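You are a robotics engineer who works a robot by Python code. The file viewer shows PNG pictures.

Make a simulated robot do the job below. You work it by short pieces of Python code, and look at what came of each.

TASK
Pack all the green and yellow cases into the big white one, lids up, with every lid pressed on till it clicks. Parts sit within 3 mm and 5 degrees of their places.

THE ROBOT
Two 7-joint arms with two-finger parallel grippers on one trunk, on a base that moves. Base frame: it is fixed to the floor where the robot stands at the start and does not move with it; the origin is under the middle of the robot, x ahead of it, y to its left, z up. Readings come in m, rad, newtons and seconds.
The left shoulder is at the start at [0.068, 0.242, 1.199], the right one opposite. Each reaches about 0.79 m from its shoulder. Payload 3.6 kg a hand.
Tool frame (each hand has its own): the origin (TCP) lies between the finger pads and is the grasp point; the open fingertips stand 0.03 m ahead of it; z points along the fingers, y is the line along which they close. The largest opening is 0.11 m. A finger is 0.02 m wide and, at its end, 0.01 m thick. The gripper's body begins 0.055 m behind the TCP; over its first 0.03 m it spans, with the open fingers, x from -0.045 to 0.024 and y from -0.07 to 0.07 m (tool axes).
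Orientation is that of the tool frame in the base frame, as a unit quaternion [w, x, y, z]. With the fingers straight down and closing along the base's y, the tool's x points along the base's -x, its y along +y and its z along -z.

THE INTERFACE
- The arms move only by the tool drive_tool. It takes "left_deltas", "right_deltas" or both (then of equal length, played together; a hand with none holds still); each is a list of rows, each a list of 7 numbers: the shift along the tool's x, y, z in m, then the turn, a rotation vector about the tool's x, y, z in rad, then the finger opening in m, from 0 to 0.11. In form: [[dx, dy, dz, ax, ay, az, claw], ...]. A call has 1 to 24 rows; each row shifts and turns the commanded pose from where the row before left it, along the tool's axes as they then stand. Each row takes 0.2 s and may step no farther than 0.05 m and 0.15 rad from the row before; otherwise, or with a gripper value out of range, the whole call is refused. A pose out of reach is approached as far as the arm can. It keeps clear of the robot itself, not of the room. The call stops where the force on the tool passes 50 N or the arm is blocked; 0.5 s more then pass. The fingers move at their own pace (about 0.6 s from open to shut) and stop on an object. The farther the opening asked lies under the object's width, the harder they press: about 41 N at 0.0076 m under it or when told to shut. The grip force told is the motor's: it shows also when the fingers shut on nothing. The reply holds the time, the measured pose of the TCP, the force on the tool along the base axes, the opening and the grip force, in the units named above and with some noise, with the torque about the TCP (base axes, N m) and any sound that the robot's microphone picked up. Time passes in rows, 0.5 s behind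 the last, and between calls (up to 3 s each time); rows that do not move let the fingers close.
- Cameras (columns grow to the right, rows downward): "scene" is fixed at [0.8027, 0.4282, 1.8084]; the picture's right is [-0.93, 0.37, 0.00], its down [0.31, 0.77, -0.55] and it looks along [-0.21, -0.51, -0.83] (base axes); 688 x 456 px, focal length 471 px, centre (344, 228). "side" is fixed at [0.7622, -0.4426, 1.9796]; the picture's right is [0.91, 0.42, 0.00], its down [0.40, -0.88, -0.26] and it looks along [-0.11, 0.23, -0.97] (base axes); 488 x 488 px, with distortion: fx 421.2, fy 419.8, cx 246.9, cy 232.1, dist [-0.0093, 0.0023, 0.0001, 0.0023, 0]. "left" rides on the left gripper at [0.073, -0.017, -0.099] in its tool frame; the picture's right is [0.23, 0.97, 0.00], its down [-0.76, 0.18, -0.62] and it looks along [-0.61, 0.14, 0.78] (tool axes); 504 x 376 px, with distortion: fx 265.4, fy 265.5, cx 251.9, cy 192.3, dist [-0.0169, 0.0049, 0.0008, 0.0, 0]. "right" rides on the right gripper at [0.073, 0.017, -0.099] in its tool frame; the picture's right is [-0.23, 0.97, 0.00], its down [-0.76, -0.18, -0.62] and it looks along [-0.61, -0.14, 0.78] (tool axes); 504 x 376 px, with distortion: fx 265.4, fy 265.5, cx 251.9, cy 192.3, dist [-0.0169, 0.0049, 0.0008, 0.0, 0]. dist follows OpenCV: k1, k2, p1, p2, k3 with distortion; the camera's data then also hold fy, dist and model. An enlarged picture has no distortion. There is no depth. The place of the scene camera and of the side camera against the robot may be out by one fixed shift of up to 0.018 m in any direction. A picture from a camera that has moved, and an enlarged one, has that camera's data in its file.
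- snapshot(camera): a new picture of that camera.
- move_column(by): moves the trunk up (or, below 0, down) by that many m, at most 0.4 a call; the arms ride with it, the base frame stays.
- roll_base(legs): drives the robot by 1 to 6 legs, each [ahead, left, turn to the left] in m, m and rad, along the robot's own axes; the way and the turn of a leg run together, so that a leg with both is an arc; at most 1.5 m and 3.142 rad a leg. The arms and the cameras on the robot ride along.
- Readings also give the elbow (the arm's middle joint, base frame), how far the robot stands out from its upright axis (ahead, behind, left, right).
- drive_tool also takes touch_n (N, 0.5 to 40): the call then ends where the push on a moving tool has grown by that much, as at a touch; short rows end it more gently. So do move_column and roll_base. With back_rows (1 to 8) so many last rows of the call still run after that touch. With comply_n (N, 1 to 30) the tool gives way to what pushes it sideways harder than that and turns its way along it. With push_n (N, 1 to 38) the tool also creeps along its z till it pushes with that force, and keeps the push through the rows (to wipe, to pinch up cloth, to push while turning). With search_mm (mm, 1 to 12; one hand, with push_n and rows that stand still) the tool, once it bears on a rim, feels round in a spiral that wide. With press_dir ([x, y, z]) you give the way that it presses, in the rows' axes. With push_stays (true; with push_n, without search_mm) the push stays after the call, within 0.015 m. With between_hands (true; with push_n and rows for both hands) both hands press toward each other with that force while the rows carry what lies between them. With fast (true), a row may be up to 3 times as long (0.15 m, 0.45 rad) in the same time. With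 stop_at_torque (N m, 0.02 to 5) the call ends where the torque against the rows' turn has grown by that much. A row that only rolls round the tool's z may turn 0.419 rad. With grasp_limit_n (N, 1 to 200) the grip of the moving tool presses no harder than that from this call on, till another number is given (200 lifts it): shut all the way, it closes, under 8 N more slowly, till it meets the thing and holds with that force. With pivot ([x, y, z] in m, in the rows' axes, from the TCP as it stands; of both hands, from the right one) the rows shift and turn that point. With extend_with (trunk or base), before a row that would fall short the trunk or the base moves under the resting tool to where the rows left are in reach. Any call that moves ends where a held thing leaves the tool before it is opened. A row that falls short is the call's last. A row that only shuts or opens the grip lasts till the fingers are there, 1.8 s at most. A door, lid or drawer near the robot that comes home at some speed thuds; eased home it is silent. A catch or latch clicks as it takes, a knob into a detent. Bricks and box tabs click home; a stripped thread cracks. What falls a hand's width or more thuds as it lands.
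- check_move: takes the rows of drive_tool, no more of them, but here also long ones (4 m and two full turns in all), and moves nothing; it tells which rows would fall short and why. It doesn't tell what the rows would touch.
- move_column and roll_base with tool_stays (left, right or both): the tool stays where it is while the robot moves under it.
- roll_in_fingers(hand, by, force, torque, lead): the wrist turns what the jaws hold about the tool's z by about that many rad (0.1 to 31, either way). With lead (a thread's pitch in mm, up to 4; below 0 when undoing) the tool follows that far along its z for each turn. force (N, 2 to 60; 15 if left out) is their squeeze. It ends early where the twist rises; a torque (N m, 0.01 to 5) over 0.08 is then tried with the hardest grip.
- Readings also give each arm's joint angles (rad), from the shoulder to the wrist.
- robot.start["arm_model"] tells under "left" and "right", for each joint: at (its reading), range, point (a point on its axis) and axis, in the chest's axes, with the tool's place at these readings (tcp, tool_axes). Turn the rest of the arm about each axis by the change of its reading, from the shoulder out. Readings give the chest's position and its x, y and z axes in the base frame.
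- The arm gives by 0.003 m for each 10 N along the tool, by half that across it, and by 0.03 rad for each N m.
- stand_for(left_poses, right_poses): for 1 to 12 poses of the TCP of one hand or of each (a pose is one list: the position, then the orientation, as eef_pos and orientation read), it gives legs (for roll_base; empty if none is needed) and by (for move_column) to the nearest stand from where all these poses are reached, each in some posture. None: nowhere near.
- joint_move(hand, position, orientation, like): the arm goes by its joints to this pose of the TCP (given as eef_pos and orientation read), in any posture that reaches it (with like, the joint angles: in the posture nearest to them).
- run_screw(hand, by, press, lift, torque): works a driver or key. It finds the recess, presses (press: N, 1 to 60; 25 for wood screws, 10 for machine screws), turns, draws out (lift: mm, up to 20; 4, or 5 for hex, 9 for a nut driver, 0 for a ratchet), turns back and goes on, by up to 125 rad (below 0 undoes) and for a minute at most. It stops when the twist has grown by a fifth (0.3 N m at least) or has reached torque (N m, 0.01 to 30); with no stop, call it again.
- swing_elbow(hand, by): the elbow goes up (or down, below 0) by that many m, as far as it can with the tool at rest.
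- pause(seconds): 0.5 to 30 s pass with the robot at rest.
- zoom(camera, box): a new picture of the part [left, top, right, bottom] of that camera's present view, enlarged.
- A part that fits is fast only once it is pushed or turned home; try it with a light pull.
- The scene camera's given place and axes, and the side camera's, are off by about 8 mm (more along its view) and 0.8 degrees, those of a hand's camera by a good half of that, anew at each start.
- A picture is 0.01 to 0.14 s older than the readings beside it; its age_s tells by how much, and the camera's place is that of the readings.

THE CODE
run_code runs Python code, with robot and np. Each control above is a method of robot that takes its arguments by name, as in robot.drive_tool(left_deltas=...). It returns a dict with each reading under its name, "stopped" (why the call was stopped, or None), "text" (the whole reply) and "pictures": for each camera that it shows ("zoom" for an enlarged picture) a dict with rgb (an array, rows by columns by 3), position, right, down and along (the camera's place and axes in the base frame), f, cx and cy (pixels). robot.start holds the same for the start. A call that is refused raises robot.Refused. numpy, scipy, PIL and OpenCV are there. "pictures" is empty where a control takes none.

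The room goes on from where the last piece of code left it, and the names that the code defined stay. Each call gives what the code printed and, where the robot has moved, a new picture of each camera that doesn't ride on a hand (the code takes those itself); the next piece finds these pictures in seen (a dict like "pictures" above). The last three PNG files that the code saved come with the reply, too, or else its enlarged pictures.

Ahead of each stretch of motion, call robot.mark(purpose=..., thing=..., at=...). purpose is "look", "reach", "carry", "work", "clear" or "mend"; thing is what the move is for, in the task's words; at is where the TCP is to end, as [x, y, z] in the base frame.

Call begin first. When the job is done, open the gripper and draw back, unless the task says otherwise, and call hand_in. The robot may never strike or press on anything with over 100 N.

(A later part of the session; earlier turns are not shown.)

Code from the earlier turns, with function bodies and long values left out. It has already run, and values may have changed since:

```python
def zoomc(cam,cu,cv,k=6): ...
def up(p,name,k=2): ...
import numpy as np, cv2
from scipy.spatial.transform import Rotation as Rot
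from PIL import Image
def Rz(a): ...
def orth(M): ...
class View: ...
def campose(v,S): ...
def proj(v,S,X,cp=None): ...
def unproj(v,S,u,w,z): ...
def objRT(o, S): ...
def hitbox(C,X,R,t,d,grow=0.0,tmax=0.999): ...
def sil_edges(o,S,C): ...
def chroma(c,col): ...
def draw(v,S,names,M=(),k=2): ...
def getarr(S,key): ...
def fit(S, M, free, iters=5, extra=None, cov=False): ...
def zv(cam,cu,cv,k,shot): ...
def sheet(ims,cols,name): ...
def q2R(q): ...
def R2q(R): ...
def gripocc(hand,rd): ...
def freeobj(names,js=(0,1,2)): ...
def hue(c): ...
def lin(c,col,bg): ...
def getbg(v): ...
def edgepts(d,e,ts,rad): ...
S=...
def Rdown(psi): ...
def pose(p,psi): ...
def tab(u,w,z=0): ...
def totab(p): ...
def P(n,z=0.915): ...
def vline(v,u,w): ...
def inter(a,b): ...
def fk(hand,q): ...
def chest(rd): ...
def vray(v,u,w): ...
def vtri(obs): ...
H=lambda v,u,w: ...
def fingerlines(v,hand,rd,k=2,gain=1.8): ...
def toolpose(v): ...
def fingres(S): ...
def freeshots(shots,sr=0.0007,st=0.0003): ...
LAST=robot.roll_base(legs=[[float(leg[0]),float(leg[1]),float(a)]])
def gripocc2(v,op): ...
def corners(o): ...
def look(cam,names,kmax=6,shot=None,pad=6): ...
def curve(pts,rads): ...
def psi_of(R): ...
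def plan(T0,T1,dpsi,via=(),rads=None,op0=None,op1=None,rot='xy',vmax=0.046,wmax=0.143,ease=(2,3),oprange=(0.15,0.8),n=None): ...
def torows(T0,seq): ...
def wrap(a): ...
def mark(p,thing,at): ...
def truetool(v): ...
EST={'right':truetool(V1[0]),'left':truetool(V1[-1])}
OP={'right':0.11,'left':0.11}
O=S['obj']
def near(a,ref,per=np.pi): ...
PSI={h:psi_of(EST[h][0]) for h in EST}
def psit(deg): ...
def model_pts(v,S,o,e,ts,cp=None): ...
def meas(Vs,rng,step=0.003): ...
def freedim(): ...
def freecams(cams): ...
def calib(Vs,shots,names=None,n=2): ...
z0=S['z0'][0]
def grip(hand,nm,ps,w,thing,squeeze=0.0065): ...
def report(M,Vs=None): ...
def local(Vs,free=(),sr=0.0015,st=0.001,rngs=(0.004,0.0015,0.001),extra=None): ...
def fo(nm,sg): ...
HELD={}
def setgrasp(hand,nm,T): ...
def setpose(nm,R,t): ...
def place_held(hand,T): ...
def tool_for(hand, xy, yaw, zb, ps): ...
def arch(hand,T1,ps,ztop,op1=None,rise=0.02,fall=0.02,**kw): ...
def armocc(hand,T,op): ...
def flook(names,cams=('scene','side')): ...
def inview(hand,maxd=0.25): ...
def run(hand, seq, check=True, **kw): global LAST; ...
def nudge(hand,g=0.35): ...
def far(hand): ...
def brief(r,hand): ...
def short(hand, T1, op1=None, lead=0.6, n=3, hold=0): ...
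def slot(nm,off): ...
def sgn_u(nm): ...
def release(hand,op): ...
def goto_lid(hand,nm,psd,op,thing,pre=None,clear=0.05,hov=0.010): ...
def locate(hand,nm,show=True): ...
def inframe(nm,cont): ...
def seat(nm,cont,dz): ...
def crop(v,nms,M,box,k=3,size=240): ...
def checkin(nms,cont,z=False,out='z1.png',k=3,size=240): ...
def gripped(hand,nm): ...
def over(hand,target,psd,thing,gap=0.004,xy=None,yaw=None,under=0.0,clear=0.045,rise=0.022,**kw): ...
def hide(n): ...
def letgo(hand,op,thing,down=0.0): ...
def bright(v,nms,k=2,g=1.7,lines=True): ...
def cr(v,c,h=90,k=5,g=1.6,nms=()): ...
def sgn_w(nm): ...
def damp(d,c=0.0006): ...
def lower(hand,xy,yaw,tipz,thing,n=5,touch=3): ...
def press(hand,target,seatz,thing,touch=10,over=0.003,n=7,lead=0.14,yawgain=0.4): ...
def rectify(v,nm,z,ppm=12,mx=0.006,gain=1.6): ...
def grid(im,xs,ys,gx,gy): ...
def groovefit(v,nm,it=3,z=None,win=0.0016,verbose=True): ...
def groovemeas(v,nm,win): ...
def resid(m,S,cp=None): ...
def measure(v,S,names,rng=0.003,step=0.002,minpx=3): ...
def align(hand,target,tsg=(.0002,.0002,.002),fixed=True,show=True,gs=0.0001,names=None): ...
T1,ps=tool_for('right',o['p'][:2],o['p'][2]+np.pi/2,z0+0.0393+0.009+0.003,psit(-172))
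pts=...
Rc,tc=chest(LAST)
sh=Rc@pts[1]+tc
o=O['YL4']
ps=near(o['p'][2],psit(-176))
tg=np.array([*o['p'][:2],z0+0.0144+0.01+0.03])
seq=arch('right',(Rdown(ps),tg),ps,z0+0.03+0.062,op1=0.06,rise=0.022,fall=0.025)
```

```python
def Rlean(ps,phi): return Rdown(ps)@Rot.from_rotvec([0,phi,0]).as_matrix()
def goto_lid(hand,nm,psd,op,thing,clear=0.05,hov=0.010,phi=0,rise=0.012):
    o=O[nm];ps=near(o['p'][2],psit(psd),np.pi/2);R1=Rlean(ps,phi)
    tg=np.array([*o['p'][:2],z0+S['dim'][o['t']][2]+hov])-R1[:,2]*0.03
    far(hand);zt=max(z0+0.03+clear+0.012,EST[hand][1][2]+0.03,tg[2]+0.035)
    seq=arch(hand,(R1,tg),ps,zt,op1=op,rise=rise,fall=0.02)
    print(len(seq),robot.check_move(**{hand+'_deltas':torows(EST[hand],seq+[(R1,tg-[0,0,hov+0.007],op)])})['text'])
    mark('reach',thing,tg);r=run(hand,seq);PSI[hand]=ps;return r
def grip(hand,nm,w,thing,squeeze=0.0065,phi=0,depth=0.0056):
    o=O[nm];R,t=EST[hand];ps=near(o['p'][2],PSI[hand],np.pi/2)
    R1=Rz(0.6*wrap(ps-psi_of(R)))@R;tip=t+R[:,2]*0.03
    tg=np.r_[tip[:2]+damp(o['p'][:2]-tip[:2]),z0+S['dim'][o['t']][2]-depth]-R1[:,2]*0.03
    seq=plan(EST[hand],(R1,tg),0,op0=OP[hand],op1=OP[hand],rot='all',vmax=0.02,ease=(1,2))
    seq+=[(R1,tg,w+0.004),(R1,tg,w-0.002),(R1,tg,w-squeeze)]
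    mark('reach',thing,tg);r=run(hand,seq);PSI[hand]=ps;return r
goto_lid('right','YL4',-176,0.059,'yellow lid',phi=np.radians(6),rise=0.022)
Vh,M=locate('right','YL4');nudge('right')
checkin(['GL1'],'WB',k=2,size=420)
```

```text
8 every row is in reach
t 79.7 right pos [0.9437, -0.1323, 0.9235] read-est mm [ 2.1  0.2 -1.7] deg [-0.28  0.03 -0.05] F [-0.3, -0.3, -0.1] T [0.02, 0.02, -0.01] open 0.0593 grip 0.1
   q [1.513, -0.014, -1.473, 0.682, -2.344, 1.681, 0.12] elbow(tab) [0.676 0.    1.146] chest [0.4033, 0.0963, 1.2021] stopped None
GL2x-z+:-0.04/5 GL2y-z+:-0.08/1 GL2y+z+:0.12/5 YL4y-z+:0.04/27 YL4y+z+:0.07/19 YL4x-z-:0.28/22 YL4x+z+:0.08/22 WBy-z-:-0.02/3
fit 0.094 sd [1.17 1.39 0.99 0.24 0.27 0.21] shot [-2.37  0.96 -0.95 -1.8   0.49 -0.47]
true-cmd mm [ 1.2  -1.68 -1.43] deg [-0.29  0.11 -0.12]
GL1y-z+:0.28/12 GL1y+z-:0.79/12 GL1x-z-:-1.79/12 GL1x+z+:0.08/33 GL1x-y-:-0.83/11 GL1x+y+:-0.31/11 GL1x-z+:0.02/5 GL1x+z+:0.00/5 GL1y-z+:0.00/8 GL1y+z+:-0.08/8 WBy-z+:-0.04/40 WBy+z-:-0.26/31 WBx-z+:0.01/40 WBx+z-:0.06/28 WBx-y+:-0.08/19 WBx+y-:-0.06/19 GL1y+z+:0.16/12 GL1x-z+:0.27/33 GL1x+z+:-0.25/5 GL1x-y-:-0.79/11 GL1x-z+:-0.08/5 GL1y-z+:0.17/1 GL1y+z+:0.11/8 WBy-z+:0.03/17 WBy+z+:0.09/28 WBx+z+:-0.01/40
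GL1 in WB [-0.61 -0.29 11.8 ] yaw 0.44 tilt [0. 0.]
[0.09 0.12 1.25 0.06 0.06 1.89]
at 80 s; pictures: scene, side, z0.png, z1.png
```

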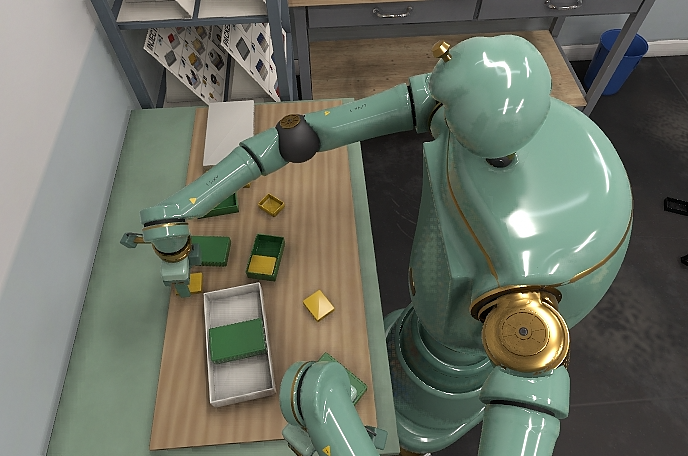

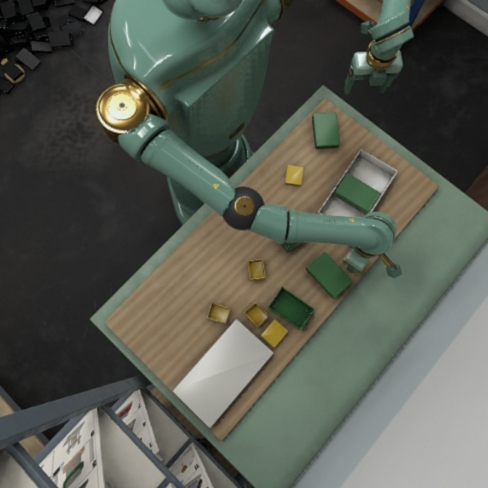

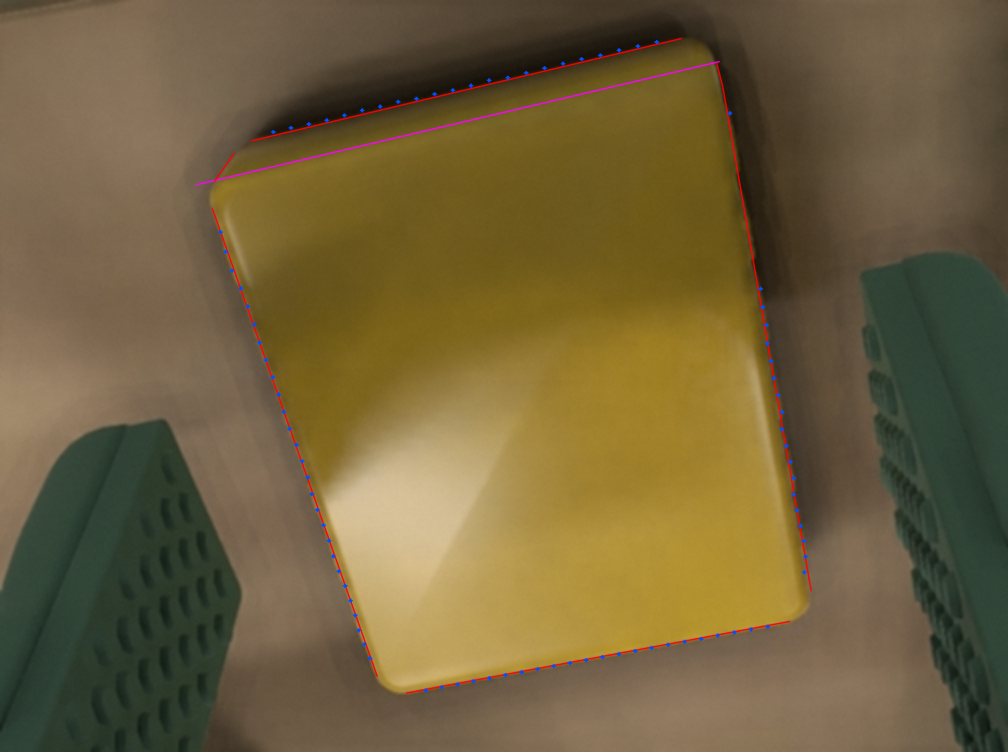

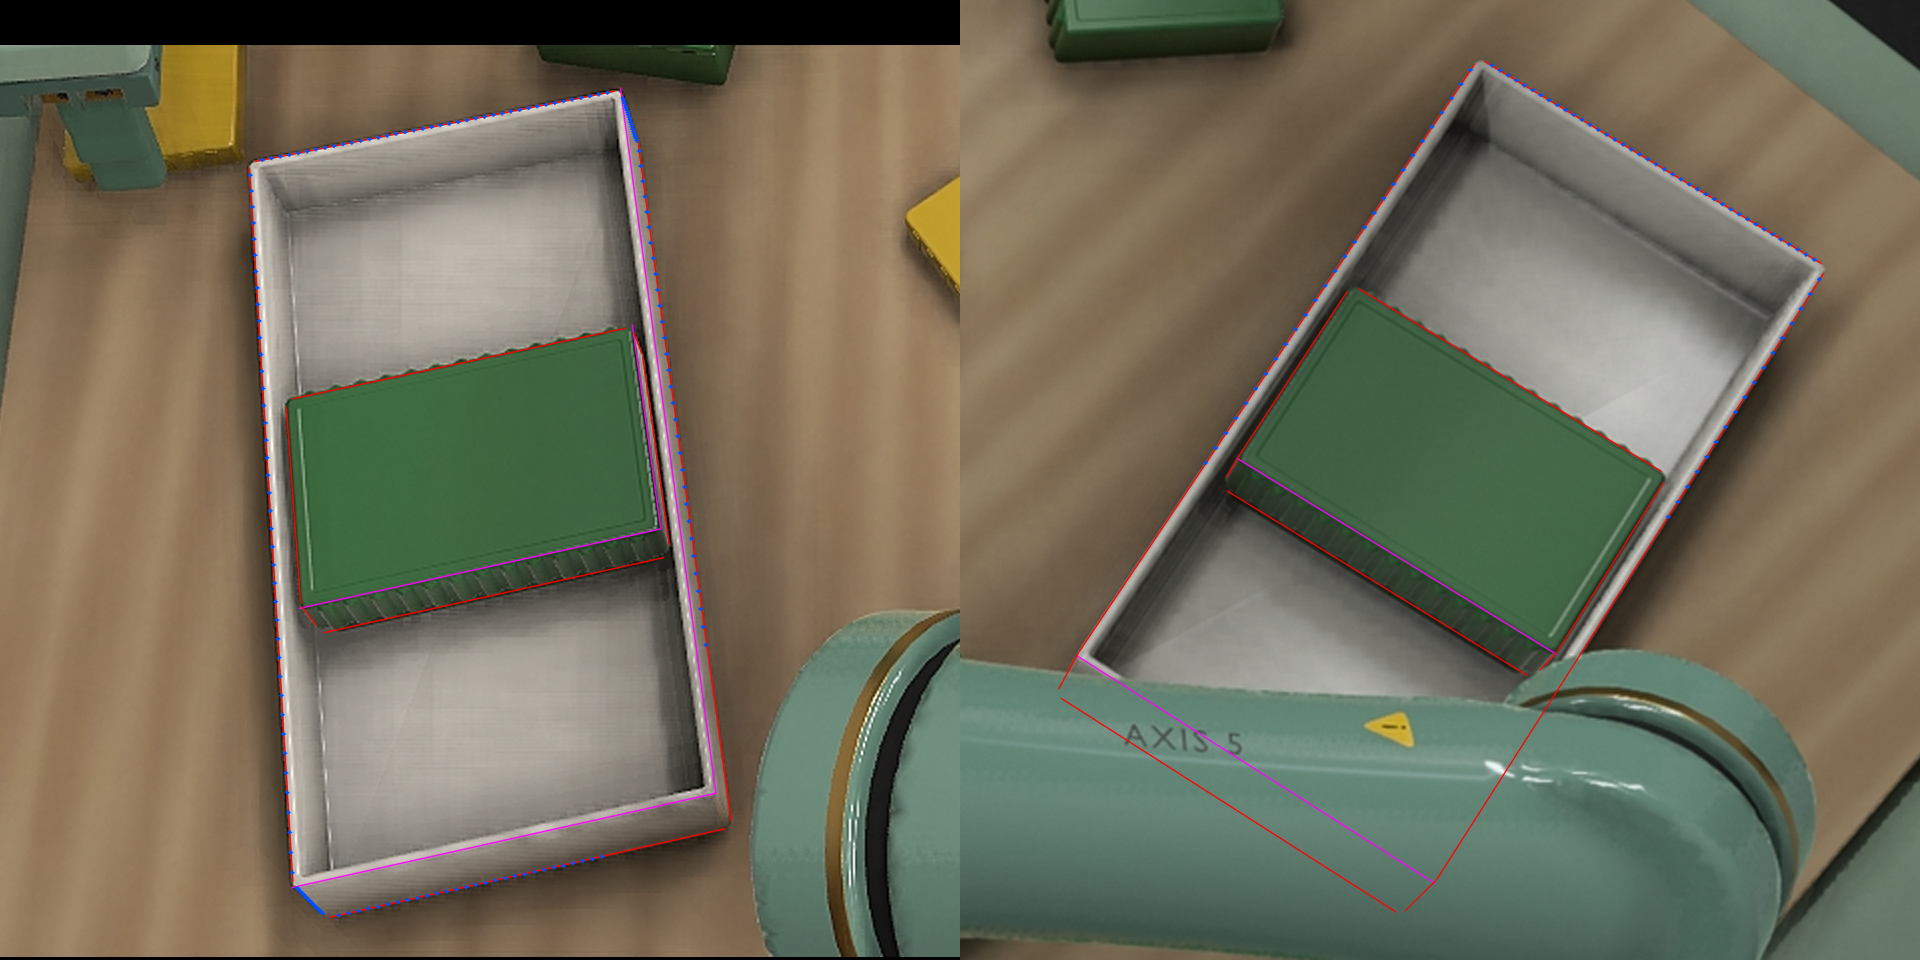

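```python
grip('right','YL4',0.0458,'yellow lid')
Vh2=gripped('right','YL4');Image.open('z0.png').save('g.png')
assert abs(HELD['right'][2][2]-0.039)<0.0025 and 0.043<LAST['right_opening']<0.047
over('right','YB4',-220,'yellow lid',clear=0.045,rise=0.028)
Vs,M=align('right','YB4');nudge('right')
```

```text
t 81.9 right pos [0.9419, -0.1322, 0.9093] read-est mm [ 0.2  1.1 -0.3] deg [0.02 0.03 0.02] F [0.16, -0.05, 0.2] T [0.02, -0.03, 0.04] open 0.0448 grip 24.7
   q [1.489, -0.016, -1.475, 0.682, -2.347, 1.655, 0.134] elbow(tab) [0.678 0.    1.136] chest [0.4033, 0.0965, 1.2021] stopped None
GL2y-z+:-0.14/2 GL2y+z+:0.10/4 YL4y-z+:0.04/14 YL4y+z+:0.01/3 YL4x-z-:0.11/21 YL4x+z+:0.05/22
fit 0.058 sd [1.24 1.38 1.44 0.82 0.44 0.19] shot [-2.15  0.85  0.59 -0.41 -0.33 -1.8 ]
grasp YL4 [ 0.26  0.02 38.74] yaw/tilt deg [0.03 5.94 0.42]
true-cmd mm [ 0.09 -0.71 -1.02] deg [-0.3   0.11  0.02]
10
t 84.3 right pos [0.7111, -0.2623, 0.9319] read-est mm [-0.5  2.5 -0.6] deg [-0.11 -0.24  0.23] F [-1.1, 0.5, 0.4] T [0.0, 0.03, -0.05] open 0.0448 grip 24.7
   q [1.325, 0.894, -1.347, 1.984, -2.571, 1.974, 1.091] elbow(tab) [ 0.571 -0.256  1.125] chest [0.4031, 0.0958, 1.2012] stopped None
right YB4x-z-:0.11/20 YB4x-y-:-0.03/9 GB2y-z+:0.04/16 GB2x+z-:0.06/14 GB2x+y-:-0.03/14 GB3y-z-:0.18/27 GL2x+z+:0.05/3 YL4y-z+:0.01/12 YL4y+z+:0.04/2 YL4x+z+:0.01/22
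scene YL4y+z+:-0.14/5 YL4x+y+:0.14/7 YB4y-z-:0.08/14 YB4x+z-:0.27/20 YB4x+y+:-0.05/6
side YL4y-z+:-0.15/6
fit 0.074 sd [1.36 1.33 0.88 0.23 0.22 0.22] shot [ 1.71 -0.16 -1.26 -1.61  1.78 -0.88] tie [-1.1 -0.1 -0.3  0.1 -0.1  0.5]
true-est mm [-0.79  2.    0.8 ] deg [ 0.07 -0.19  0.2 ]
grasp YL4 [ 0.21  0.11 38.77] yaw/tilt deg [0.07 5.93 0.43]
held in target frame mm [ 2.34 -0.43 23.82] yaw 0.16 tilt [-0.2   0.05]
true-cmd mm [-0.79  2.    0.8 ] deg [ 0.07 -0.19  0.2 ]
at 84 s; pictures: scene, side, z0.png, z1.png, z2.png
```

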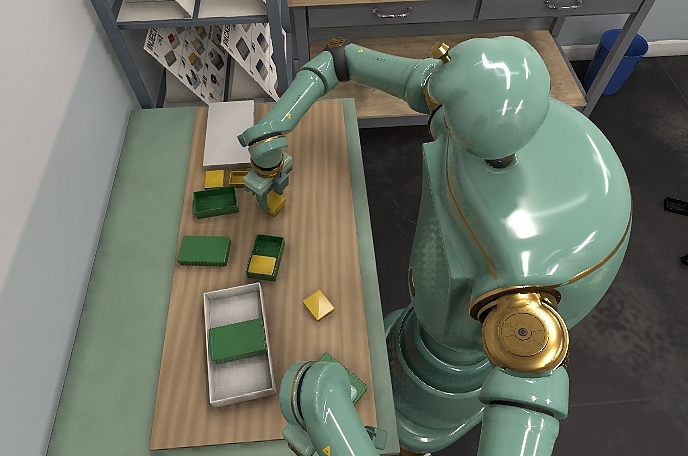

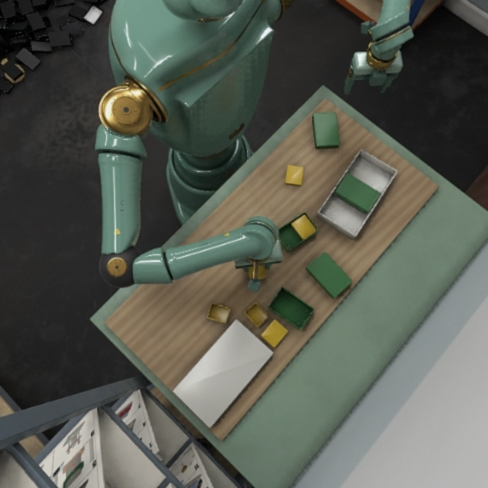

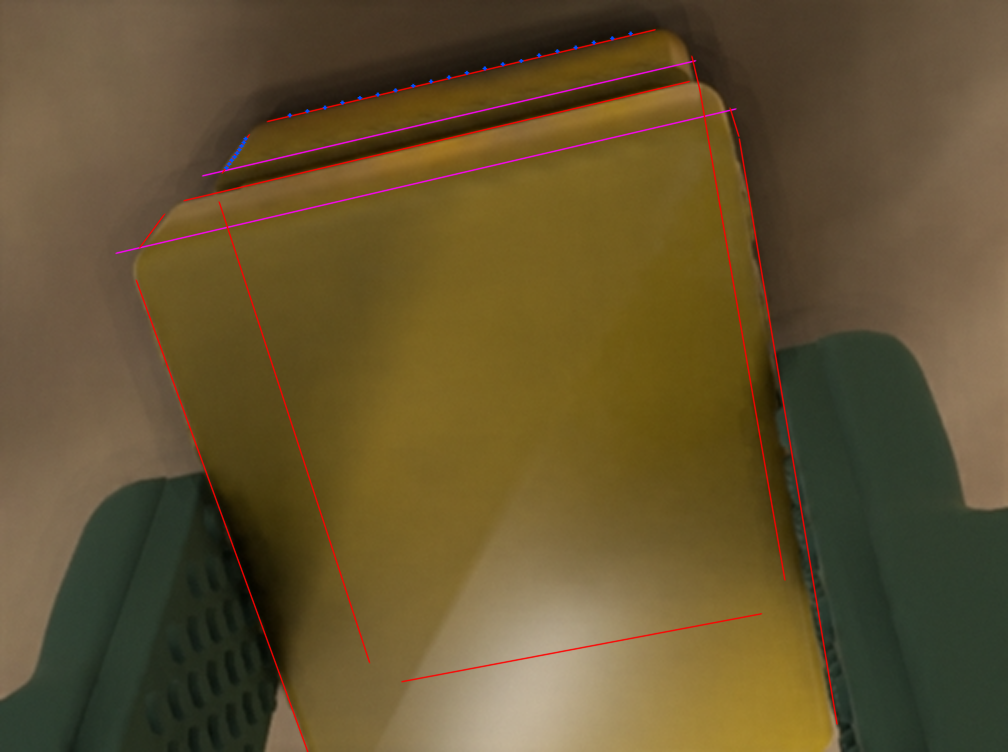

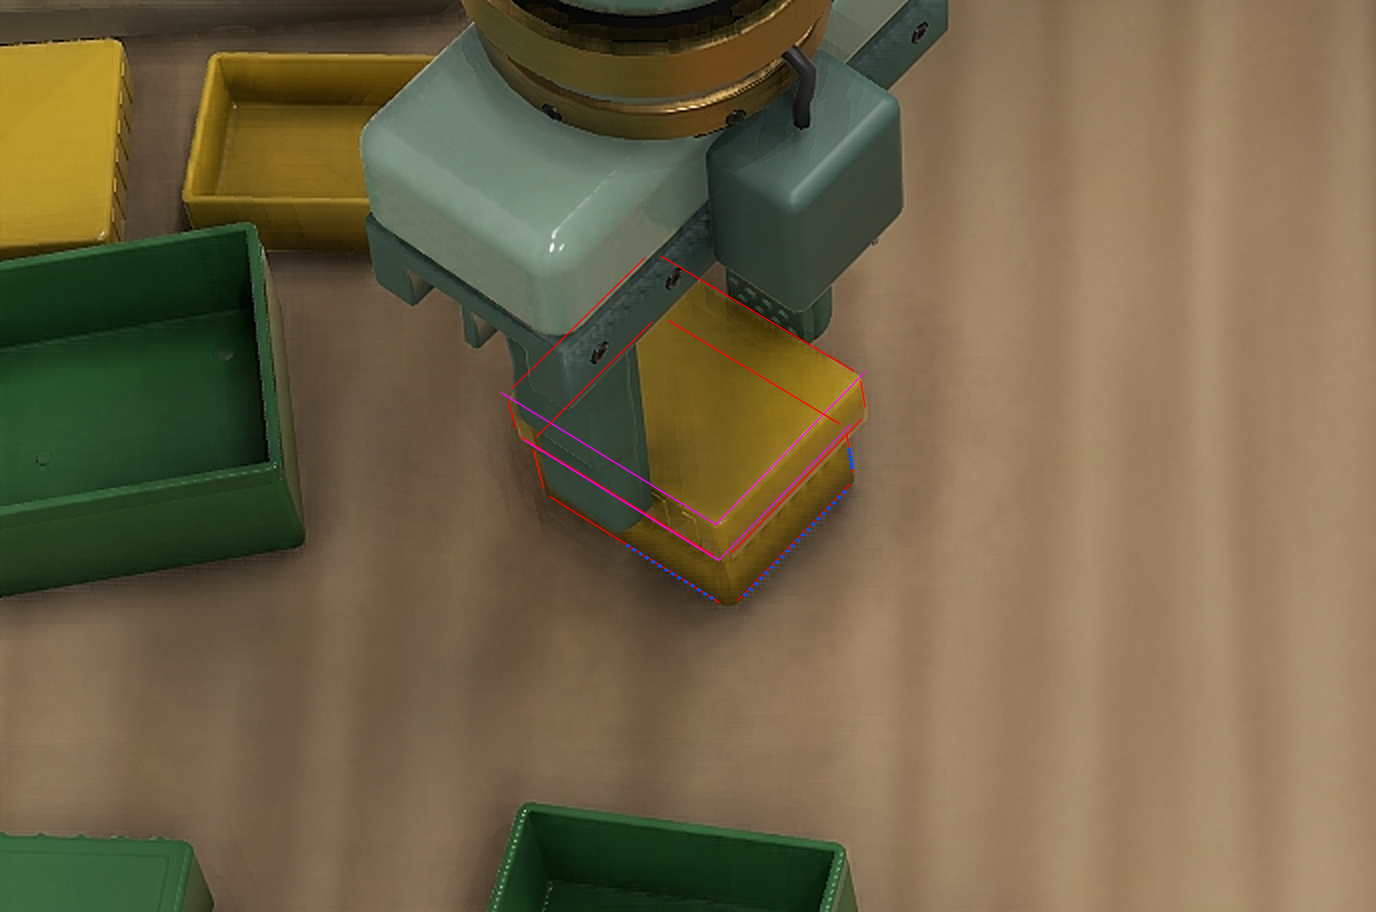

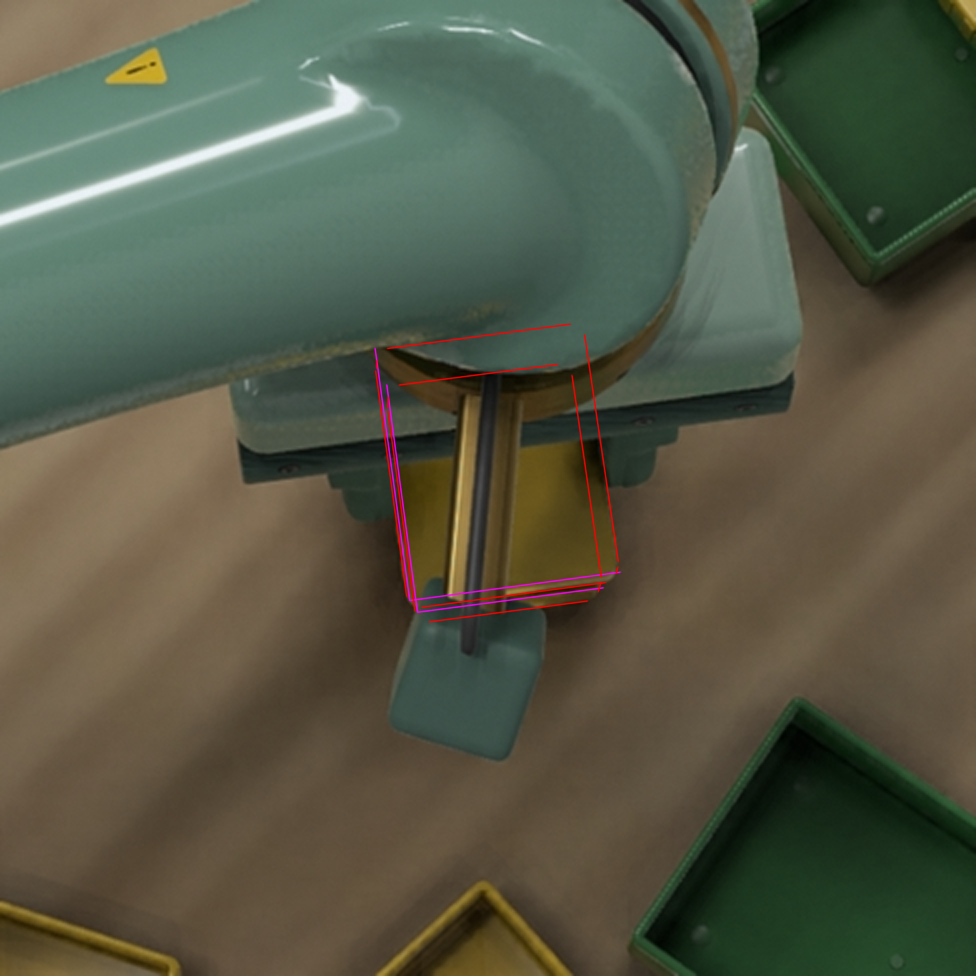

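```python
r=press('right','YB4',0.006,'yellow lid',over=0.003)
assert 'snap' in str(r.get('heard'))
place_held('right',toolpose(View(robot.snapshot(camera='right')['pictures']['right'],'right','x')));inframe('YL4','YB4')
assert O['YL4']['p'][3]<0.0085
hide('YB4')
over('right','GB3',-193,'yellow case',gap=0.002,xy=slot('GB3',-0.0237*sgn_w('GB3')),yaw=O['GB3']['p'][2]+np.pi/2,under=0.0065,rise=0.028)
Vs,M=align('right','GB3',fixed=False);nudge('right');inframe('YL6','GB3')
```

```text
t 85.8 right pos [0.7124, -0.2658, 0.9168] read-est mm [ 1.  -1.5  4.3] deg [-0.07 -0.11  0.  ] F [-0.5, 0.5, 8.1] T [0.01, 0.1, 0.0] open 0.0448 grip 25.0
   q [1.285, 0.892, -1.351, 1.958, -2.587, 1.929, 1.096] elbow(tab) [ 0.572 -0.257  1.114] chest [0.4026, 0.0962, 1.2014] stopped None
   >> heard : snap
YL4 in YB4 [-2.88 -0.85  6.53] yaw 0.1 tilt [-0.36  0.16]
8
t 87.8 right pos [0.7553, -0.1478, 0.9471] read-est mm [ 1.7  0.4 -0.6] deg [0.19 0.07 0.01] F [-0.4, 0.0, 0.9] T [-0.02, -0.01, -0.01] open 0.0448 grip 24.5
   q [1.438, 0.572, -1.445, 1.901, -2.546, 1.986, 0.862] elbow(tab) [ 0.639 -0.176  1.128] chest [0.4032, 0.0959, 1.2012] stopped None
right GL1x-z+:0.17/1 GB3y-z-:0.06/40 GB3x-z+:0.04/13 GB3x+z+:-0.00/23 GB3x-y-:-0.18/14 GB3x+y-:-0.04/14 YL4y-z+:0.03/3 YL4x+z+:-0.01/22 YL6y-z+:-0.01/18 WBy+z+:0.12/19 WBx-z-:-1.40/4 WBx-y+:-0.37/14
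fit 0.062 sd [1.43 1.42 1.05 0.3  0.27 0.2 ] shot [-0.26  0.78  0.76 -0.92  0.9  -0.87] tie [0.5 0.5 0.1 0.1 0.  0.2]
true-est mm [ 0.3  -0.72 -0.4 ] deg [0.19 0.16 0.12]
grasp YL4 [ 0.23  0.04 38.76] yaw/tilt deg [0.09 5.93 0.44]
held in target frame mm [-23.95  -0.5   37.78] yaw 0.09 tilt [-0.08 -0.24]
true-cmd mm [ 0.3  -0.72 -0.4 ] deg [0.19 0.16 0.12]
YL6 in GB3 [24.37 -1.34  8.7 ] yaw 0.64 tilt [0. 0.]
at 88 s; pictures: scene, side, z0.png
```

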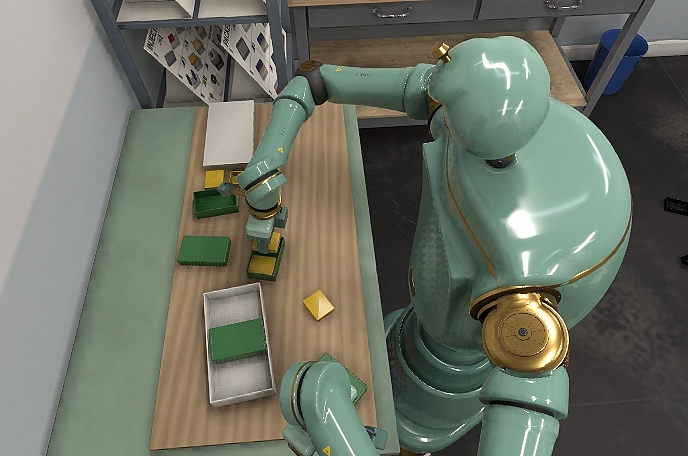

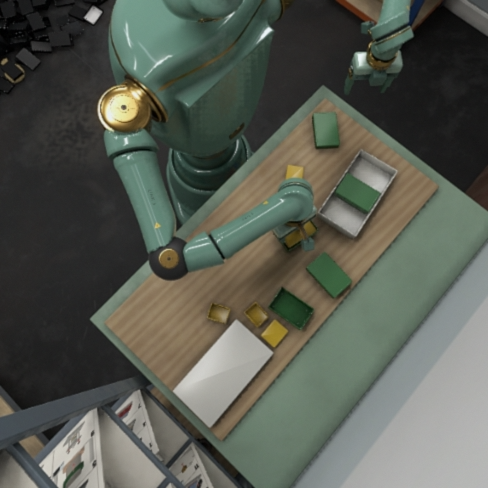

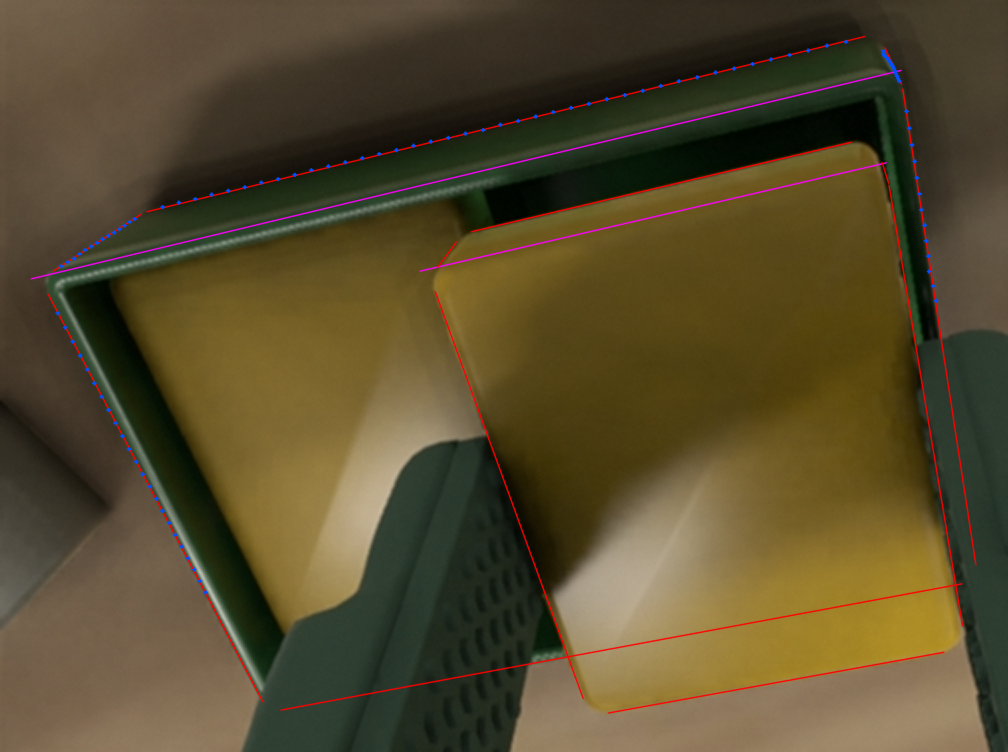

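```python
r=lower('right',slot('GB3',-0.0236*sgn_w('GB3')),O['GB3']['p'][2]+np.pi/2,z0+0.0300,'yellow case')
Vs,M=align('right','GB3',tsg=(.001,.001,.01),fixed=False)
```

```text
t 89.2 right pos [0.7536, -0.1494, 0.9306] read-est mm [-0.2 -0.7 -0.4] deg [-0.08  0.04 -0.07] F [-0.6, -0.9, 0.3] T [0.0, -0.03, 0.02] open 0.0448 grip 24.7
   q [1.405, 0.574, -1.456, 1.892, -2.566, 1.955, 0.873] elbow(tab) [ 0.632 -0.176  1.115] chest [0.4032, 0.0959, 1.2012] stopped None
right GB3y-z-:0.06/40 GB3y+z+:0.02/2 GB3x-z+:0.04/10 GB3x+z+:-0.01/24 GB3x-y-:-0.33/14 GB3x+y-:-0.01/14 YL4x+z+:0.05/22 YL6y-z+:-0.01/17 WBy+z+:0.05/15 WBx-z-:-1.39/3 WBx-y+:-0.31/13
fit 0.06 sd [1.42 1.42 1.34 0.34 0.31 0.18] shot [-0.71  0.72 -0.04 -0.91 -0.27 -1.35] tie [-1.   0.6  0.8 -0.   0.4  0. ]
true-est mm [-0.5  -0.98 -0.12] deg [0.01 0.03 0.09]
grasp YL4 [ 0.11  0.05 38.66] yaw/tilt deg [0.09 5.96 0.43]
held in target frame mm [-24.79   0.09  21.42] yaw 0.02 tilt [-0.07 -0.3 ]
at 89 s; pictures: scene, side, z0.png
```

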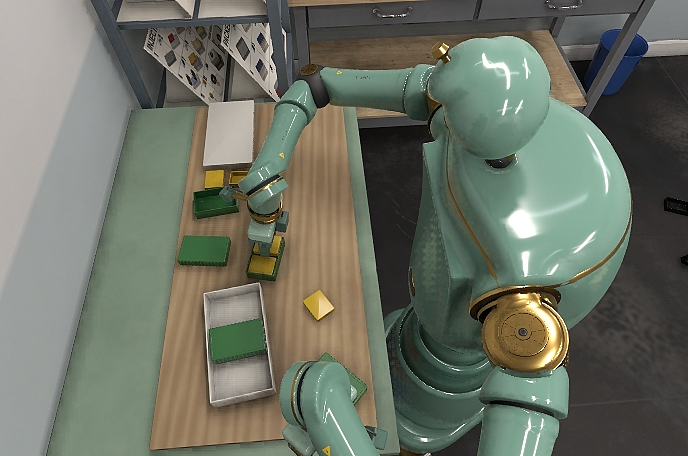

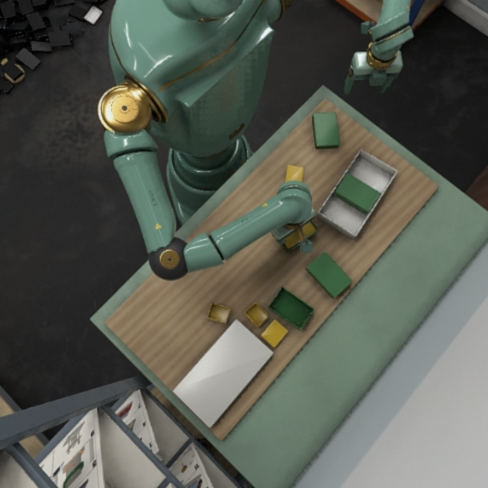

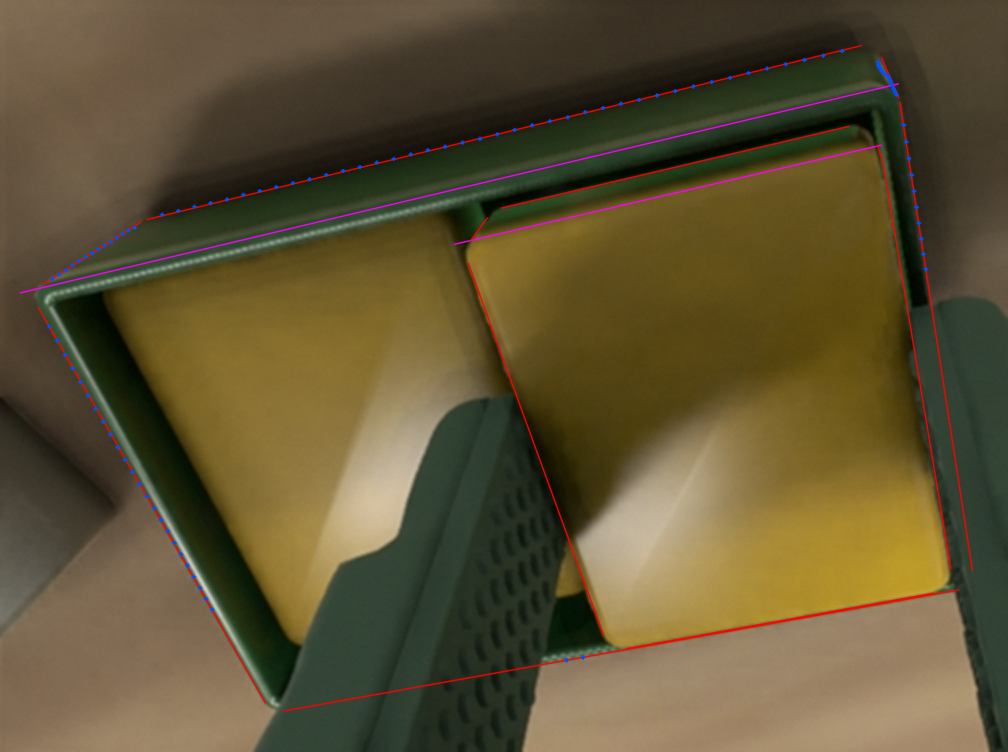

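```python
R,t=EST['right'];mark('clear','yellow case',t);run('right',[(R,t+[0,0,0.0003],0.052)]);HELD.pop('right')
seat('YL4','GB3',0.0087)
goto_lid('right','YL5',-147,0.070,'yellow lid',clear=0.04)
Vh,M=locate('right','YL5');nudge('right')
checkin(['YL4','YL6'],'GB3')
```

```text
t 89.8 right pos [0.7528, -0.1488, 0.9321] read-est mm [-0.5  0.9  0.9] deg [-0.09  0.01 -0.16] F [0.2, -0.9, 0.5] T [-0.03, -0.01, 0.01] open 0.052 grip 0.0
   q [1.407, 0.572, -1.457, 1.894, -2.566, 1.957, 0.874] elbow(tab) [ 0.632 -0.176  1.115] chest [0.4032, 0.096, 1.2012] stopped None
10 every row is in reach
t 92.2 right pos [0.7002, 0.022, 0.926] read-est mm [ 0.6 -0.4  0.7] deg [-0.11 -0.02  0.02] F [-0.1, -0.1, 0.3] T [0.0, -0.01, 0.01] open 0.07 grip 0.1
   q [1.454, 0.168, -1.6, 1.899, -2.459, 1.936, 0.515] elbow(tab) [ 0.673 -0.058  1.12 ] chest [0.4031, 0.096, 1.2015] stopped None
GB3y+z-:0.01/18 YL5y-z-:0.13/23 YL5y+z+:0.04/27 YL5x-z+:-0.01/22 YL5x+z+:-0.02/22
fit 0.043 sd [1.41 1.43 1.31 0.3  0.35 0.19] shot [ 0.07 -0.25  0.29 -0.28  0.32 -0.4 ]
true-cmd mm [-0.13 -0.59  0.54] deg [-0.3  -0.04  0.11]
YL4y+z+:-0.05/7 YL4x-z+:-0.15/22 YL4x-y-:-0.21/3 YL6x-z+:0.00/16 GB3y-z+:0.16/40 GB3x-z+:-0.03/15 GB3x+z-:0.12/9 GB3x+y-:0.01/14 YL4x+z+:-0.34/17 YL6y-z+:0.00/9 GB3y-z-:-0.01/35 GB3y+z+:0.15/40 GB3x-z-:0.07/32 GB3x+z+:-0.04/32 GB3x-y+:0.02/14 GB3x+y-:-0.23/14
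YL4 in GB3 [-24.5    0.14   8.7 ] yaw 0.21 tilt [0. 0.]
YL6 in GB3 [24.21 -4.55  8.7 ] yaw 0.44 tilt [0. 0.]
[0.06 0.08 2.18 0.09 0.15 7.25 0.12 0.14 7.46]
at 92 s; pictures: scene, side, z0.png, z1.png
```

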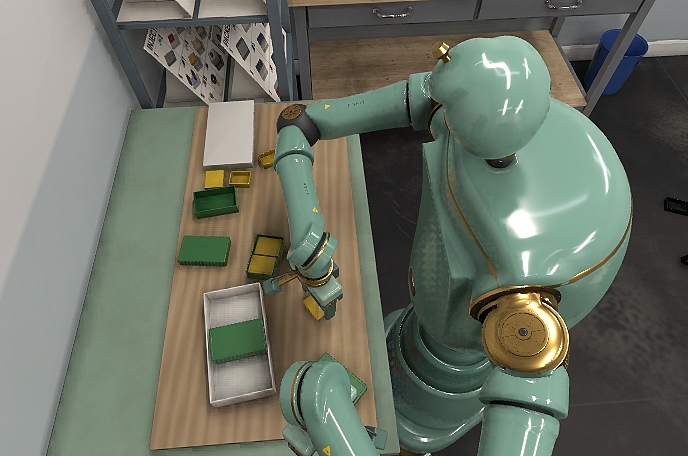

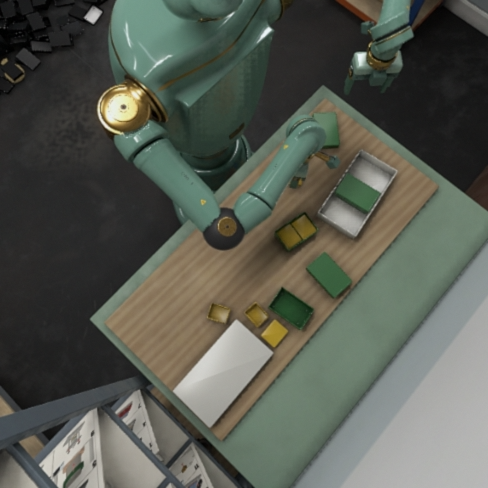

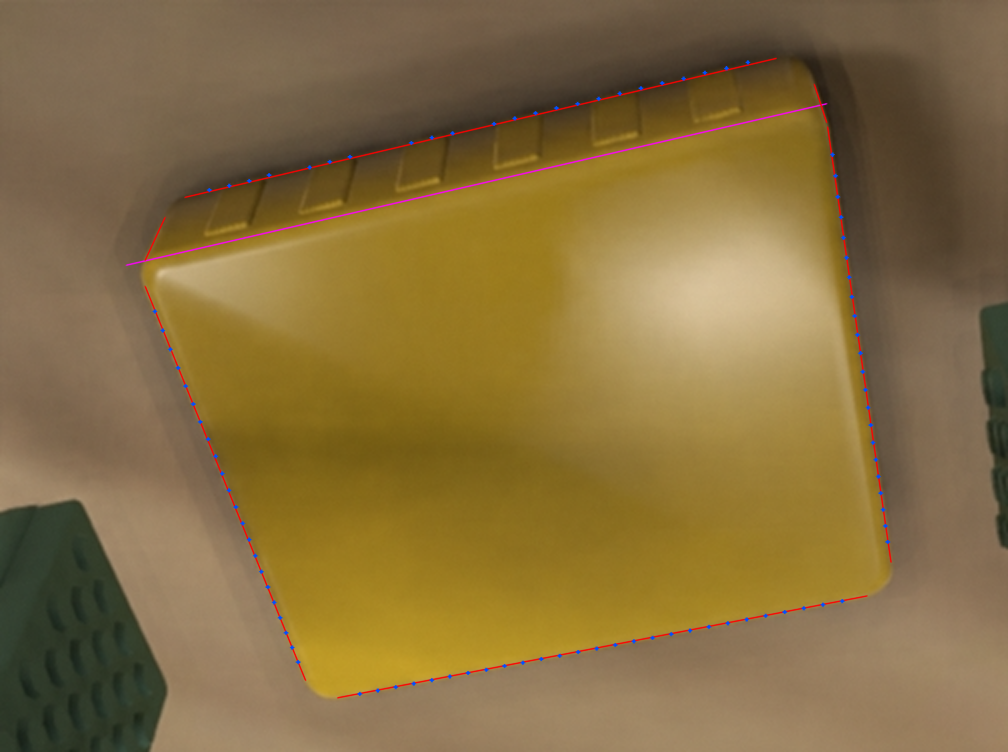

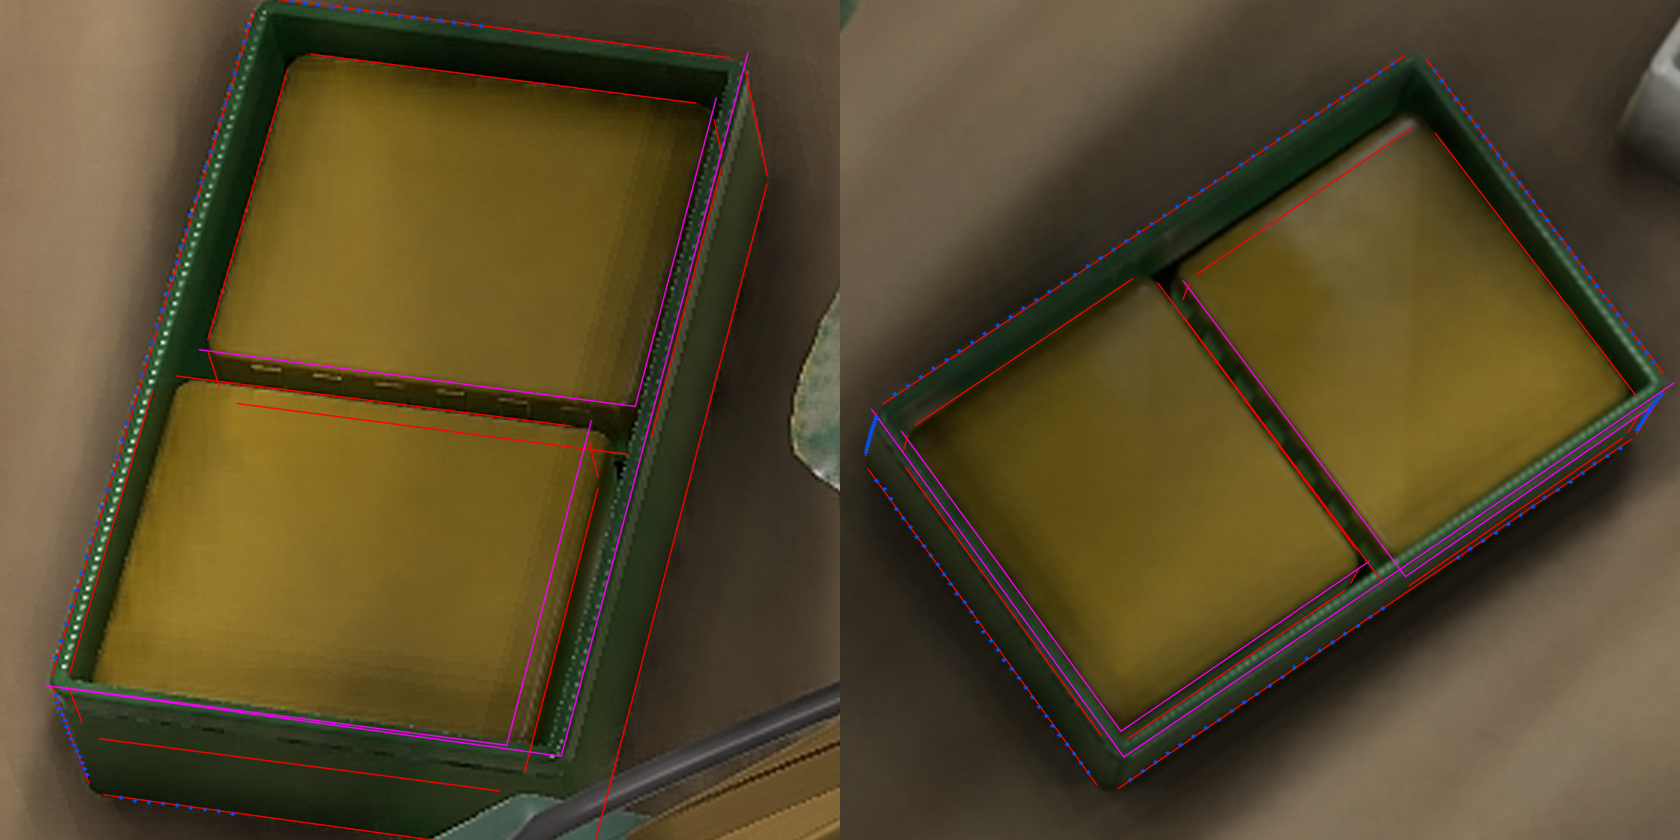

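```python
def putin(nm,cont,x,y): O[nm]['p'][:2]=O[cont]['p'][:2]+(Rz(O[cont]['p'][2])@np.array([x,y,0]))[:2]
putin('YL6','GB3',0.0243,-0.0014)
grip('right','YL5',0.0558,'yellow lid')
Vh2=gripped('right','YL5');Image.open('z0.png').save('g.png')
assert abs(HELD['right'][2][2]-0.039)<0.0025 and 0.053<LAST['right_opening']<0.057
over('right','YB5',-95,'yellow lid',clear=0.047,rise=0.024)
Vs,M=align('right','YB5');nudge('right')
```

```text
t 94.4 right pos [0.698, 0.0221, 0.9085] read-est mm [-1.5  0.  -1.2] deg [ 0.19  0.02 -0.03] F [-0.05, -0.06, 0.33] T [0.02, 0.0, 0.0] open 0.0548 grip 27.9
   q [1.422, 0.164, -1.625, 1.881, -2.482, 1.904, 0.522] elbow(tab) [ 0.671 -0.056  1.111] chest [0.4031, 0.0961, 1.2015] stopped None
YL5y-z-:0.04/17 YL5y+z+:0.01/27 YL5x+z+:0.01/7 YL5x+y-:-0.02/7
fit 0.018 sd [1.47 1.46 1.5  0.9  0.9  0.28] shot [ 0.01 -0.22  0.02 -0.22 -0.16 -1.3 ]
grasp YL5 [ 0.95 -0.18 37.03] yaw/tilt deg [89.95 -0.13  0.2 ]
true-cmd mm [ 0.18  0.26 -1.37] deg [-0.12  0.09  0.12]
13
t 97.5 right pos [0.7589, -0.375, 0.9321] read-est mm [-2.9  1.6  1.1] deg [-0.09 -0.06 -0.11] F [-0.7, -0.1, -0.5] T [0.0, -0.01, -0.01] open 0.0548 grip 27.8
   q [1.658, 0.897, -1.742, 1.491, -2.073, 1.623, -1.372] elbow(tab) [ 0.585 -0.257  1.181] chest [0.4031, 0.0958, 1.2013] stopped None
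right YB3y-z+:-0.01/12 YB3x+z-:0.17/9 YB3x+y-:-0.05/9 YB5y-z-:0.07/23 YB5x+y-:-0.11/3 YL3y-z+:-0.01/27 YL3y+z-:0.10/17 YL3x-z+:0.06/2 WLy-z+:0.07/9 WLy+z+:0.10/6 WLx+y-:0.10/7 WLx+y+:0.07/3 GB2y+z+:0.03/30 GB2x+z+:0.04/18 YL5y+z+:-0.06/21 YL5x+z+:0.01/8 YL5x+y-:-0.07/7
scene YL5y+z+:0.08/20 YL5x-z+:-0.08/22 YB5y-z-:-0.03/18 YB5x+z-:0.11/5
fit 0.056 sd [1.27 1.07 0.87 0.2  0.19 0.18] shot [ 0.65  1.35  1.4   0.26 -0.58 -0.31] tie [ 0.   0.3 -0.7  0.2 -0.   0.2]
true-est mm [-2.8   2.    0.58] deg [0.   0.04 0.02]
grasp YL5 [ 0.98 -0.19 37.1 ] yaw/tilt deg [89.97 -0.15  0.19]
held in target frame mm [ 3.68 -0.8  23.55] yaw -0.01 tilt [-0.   -0.04]
true-cmd mm [-2.8   2.    0.58] deg [0.   0.04 0.02]
at 97 s; pictures: scene, side, z0.png, z1.png, z2.png
```

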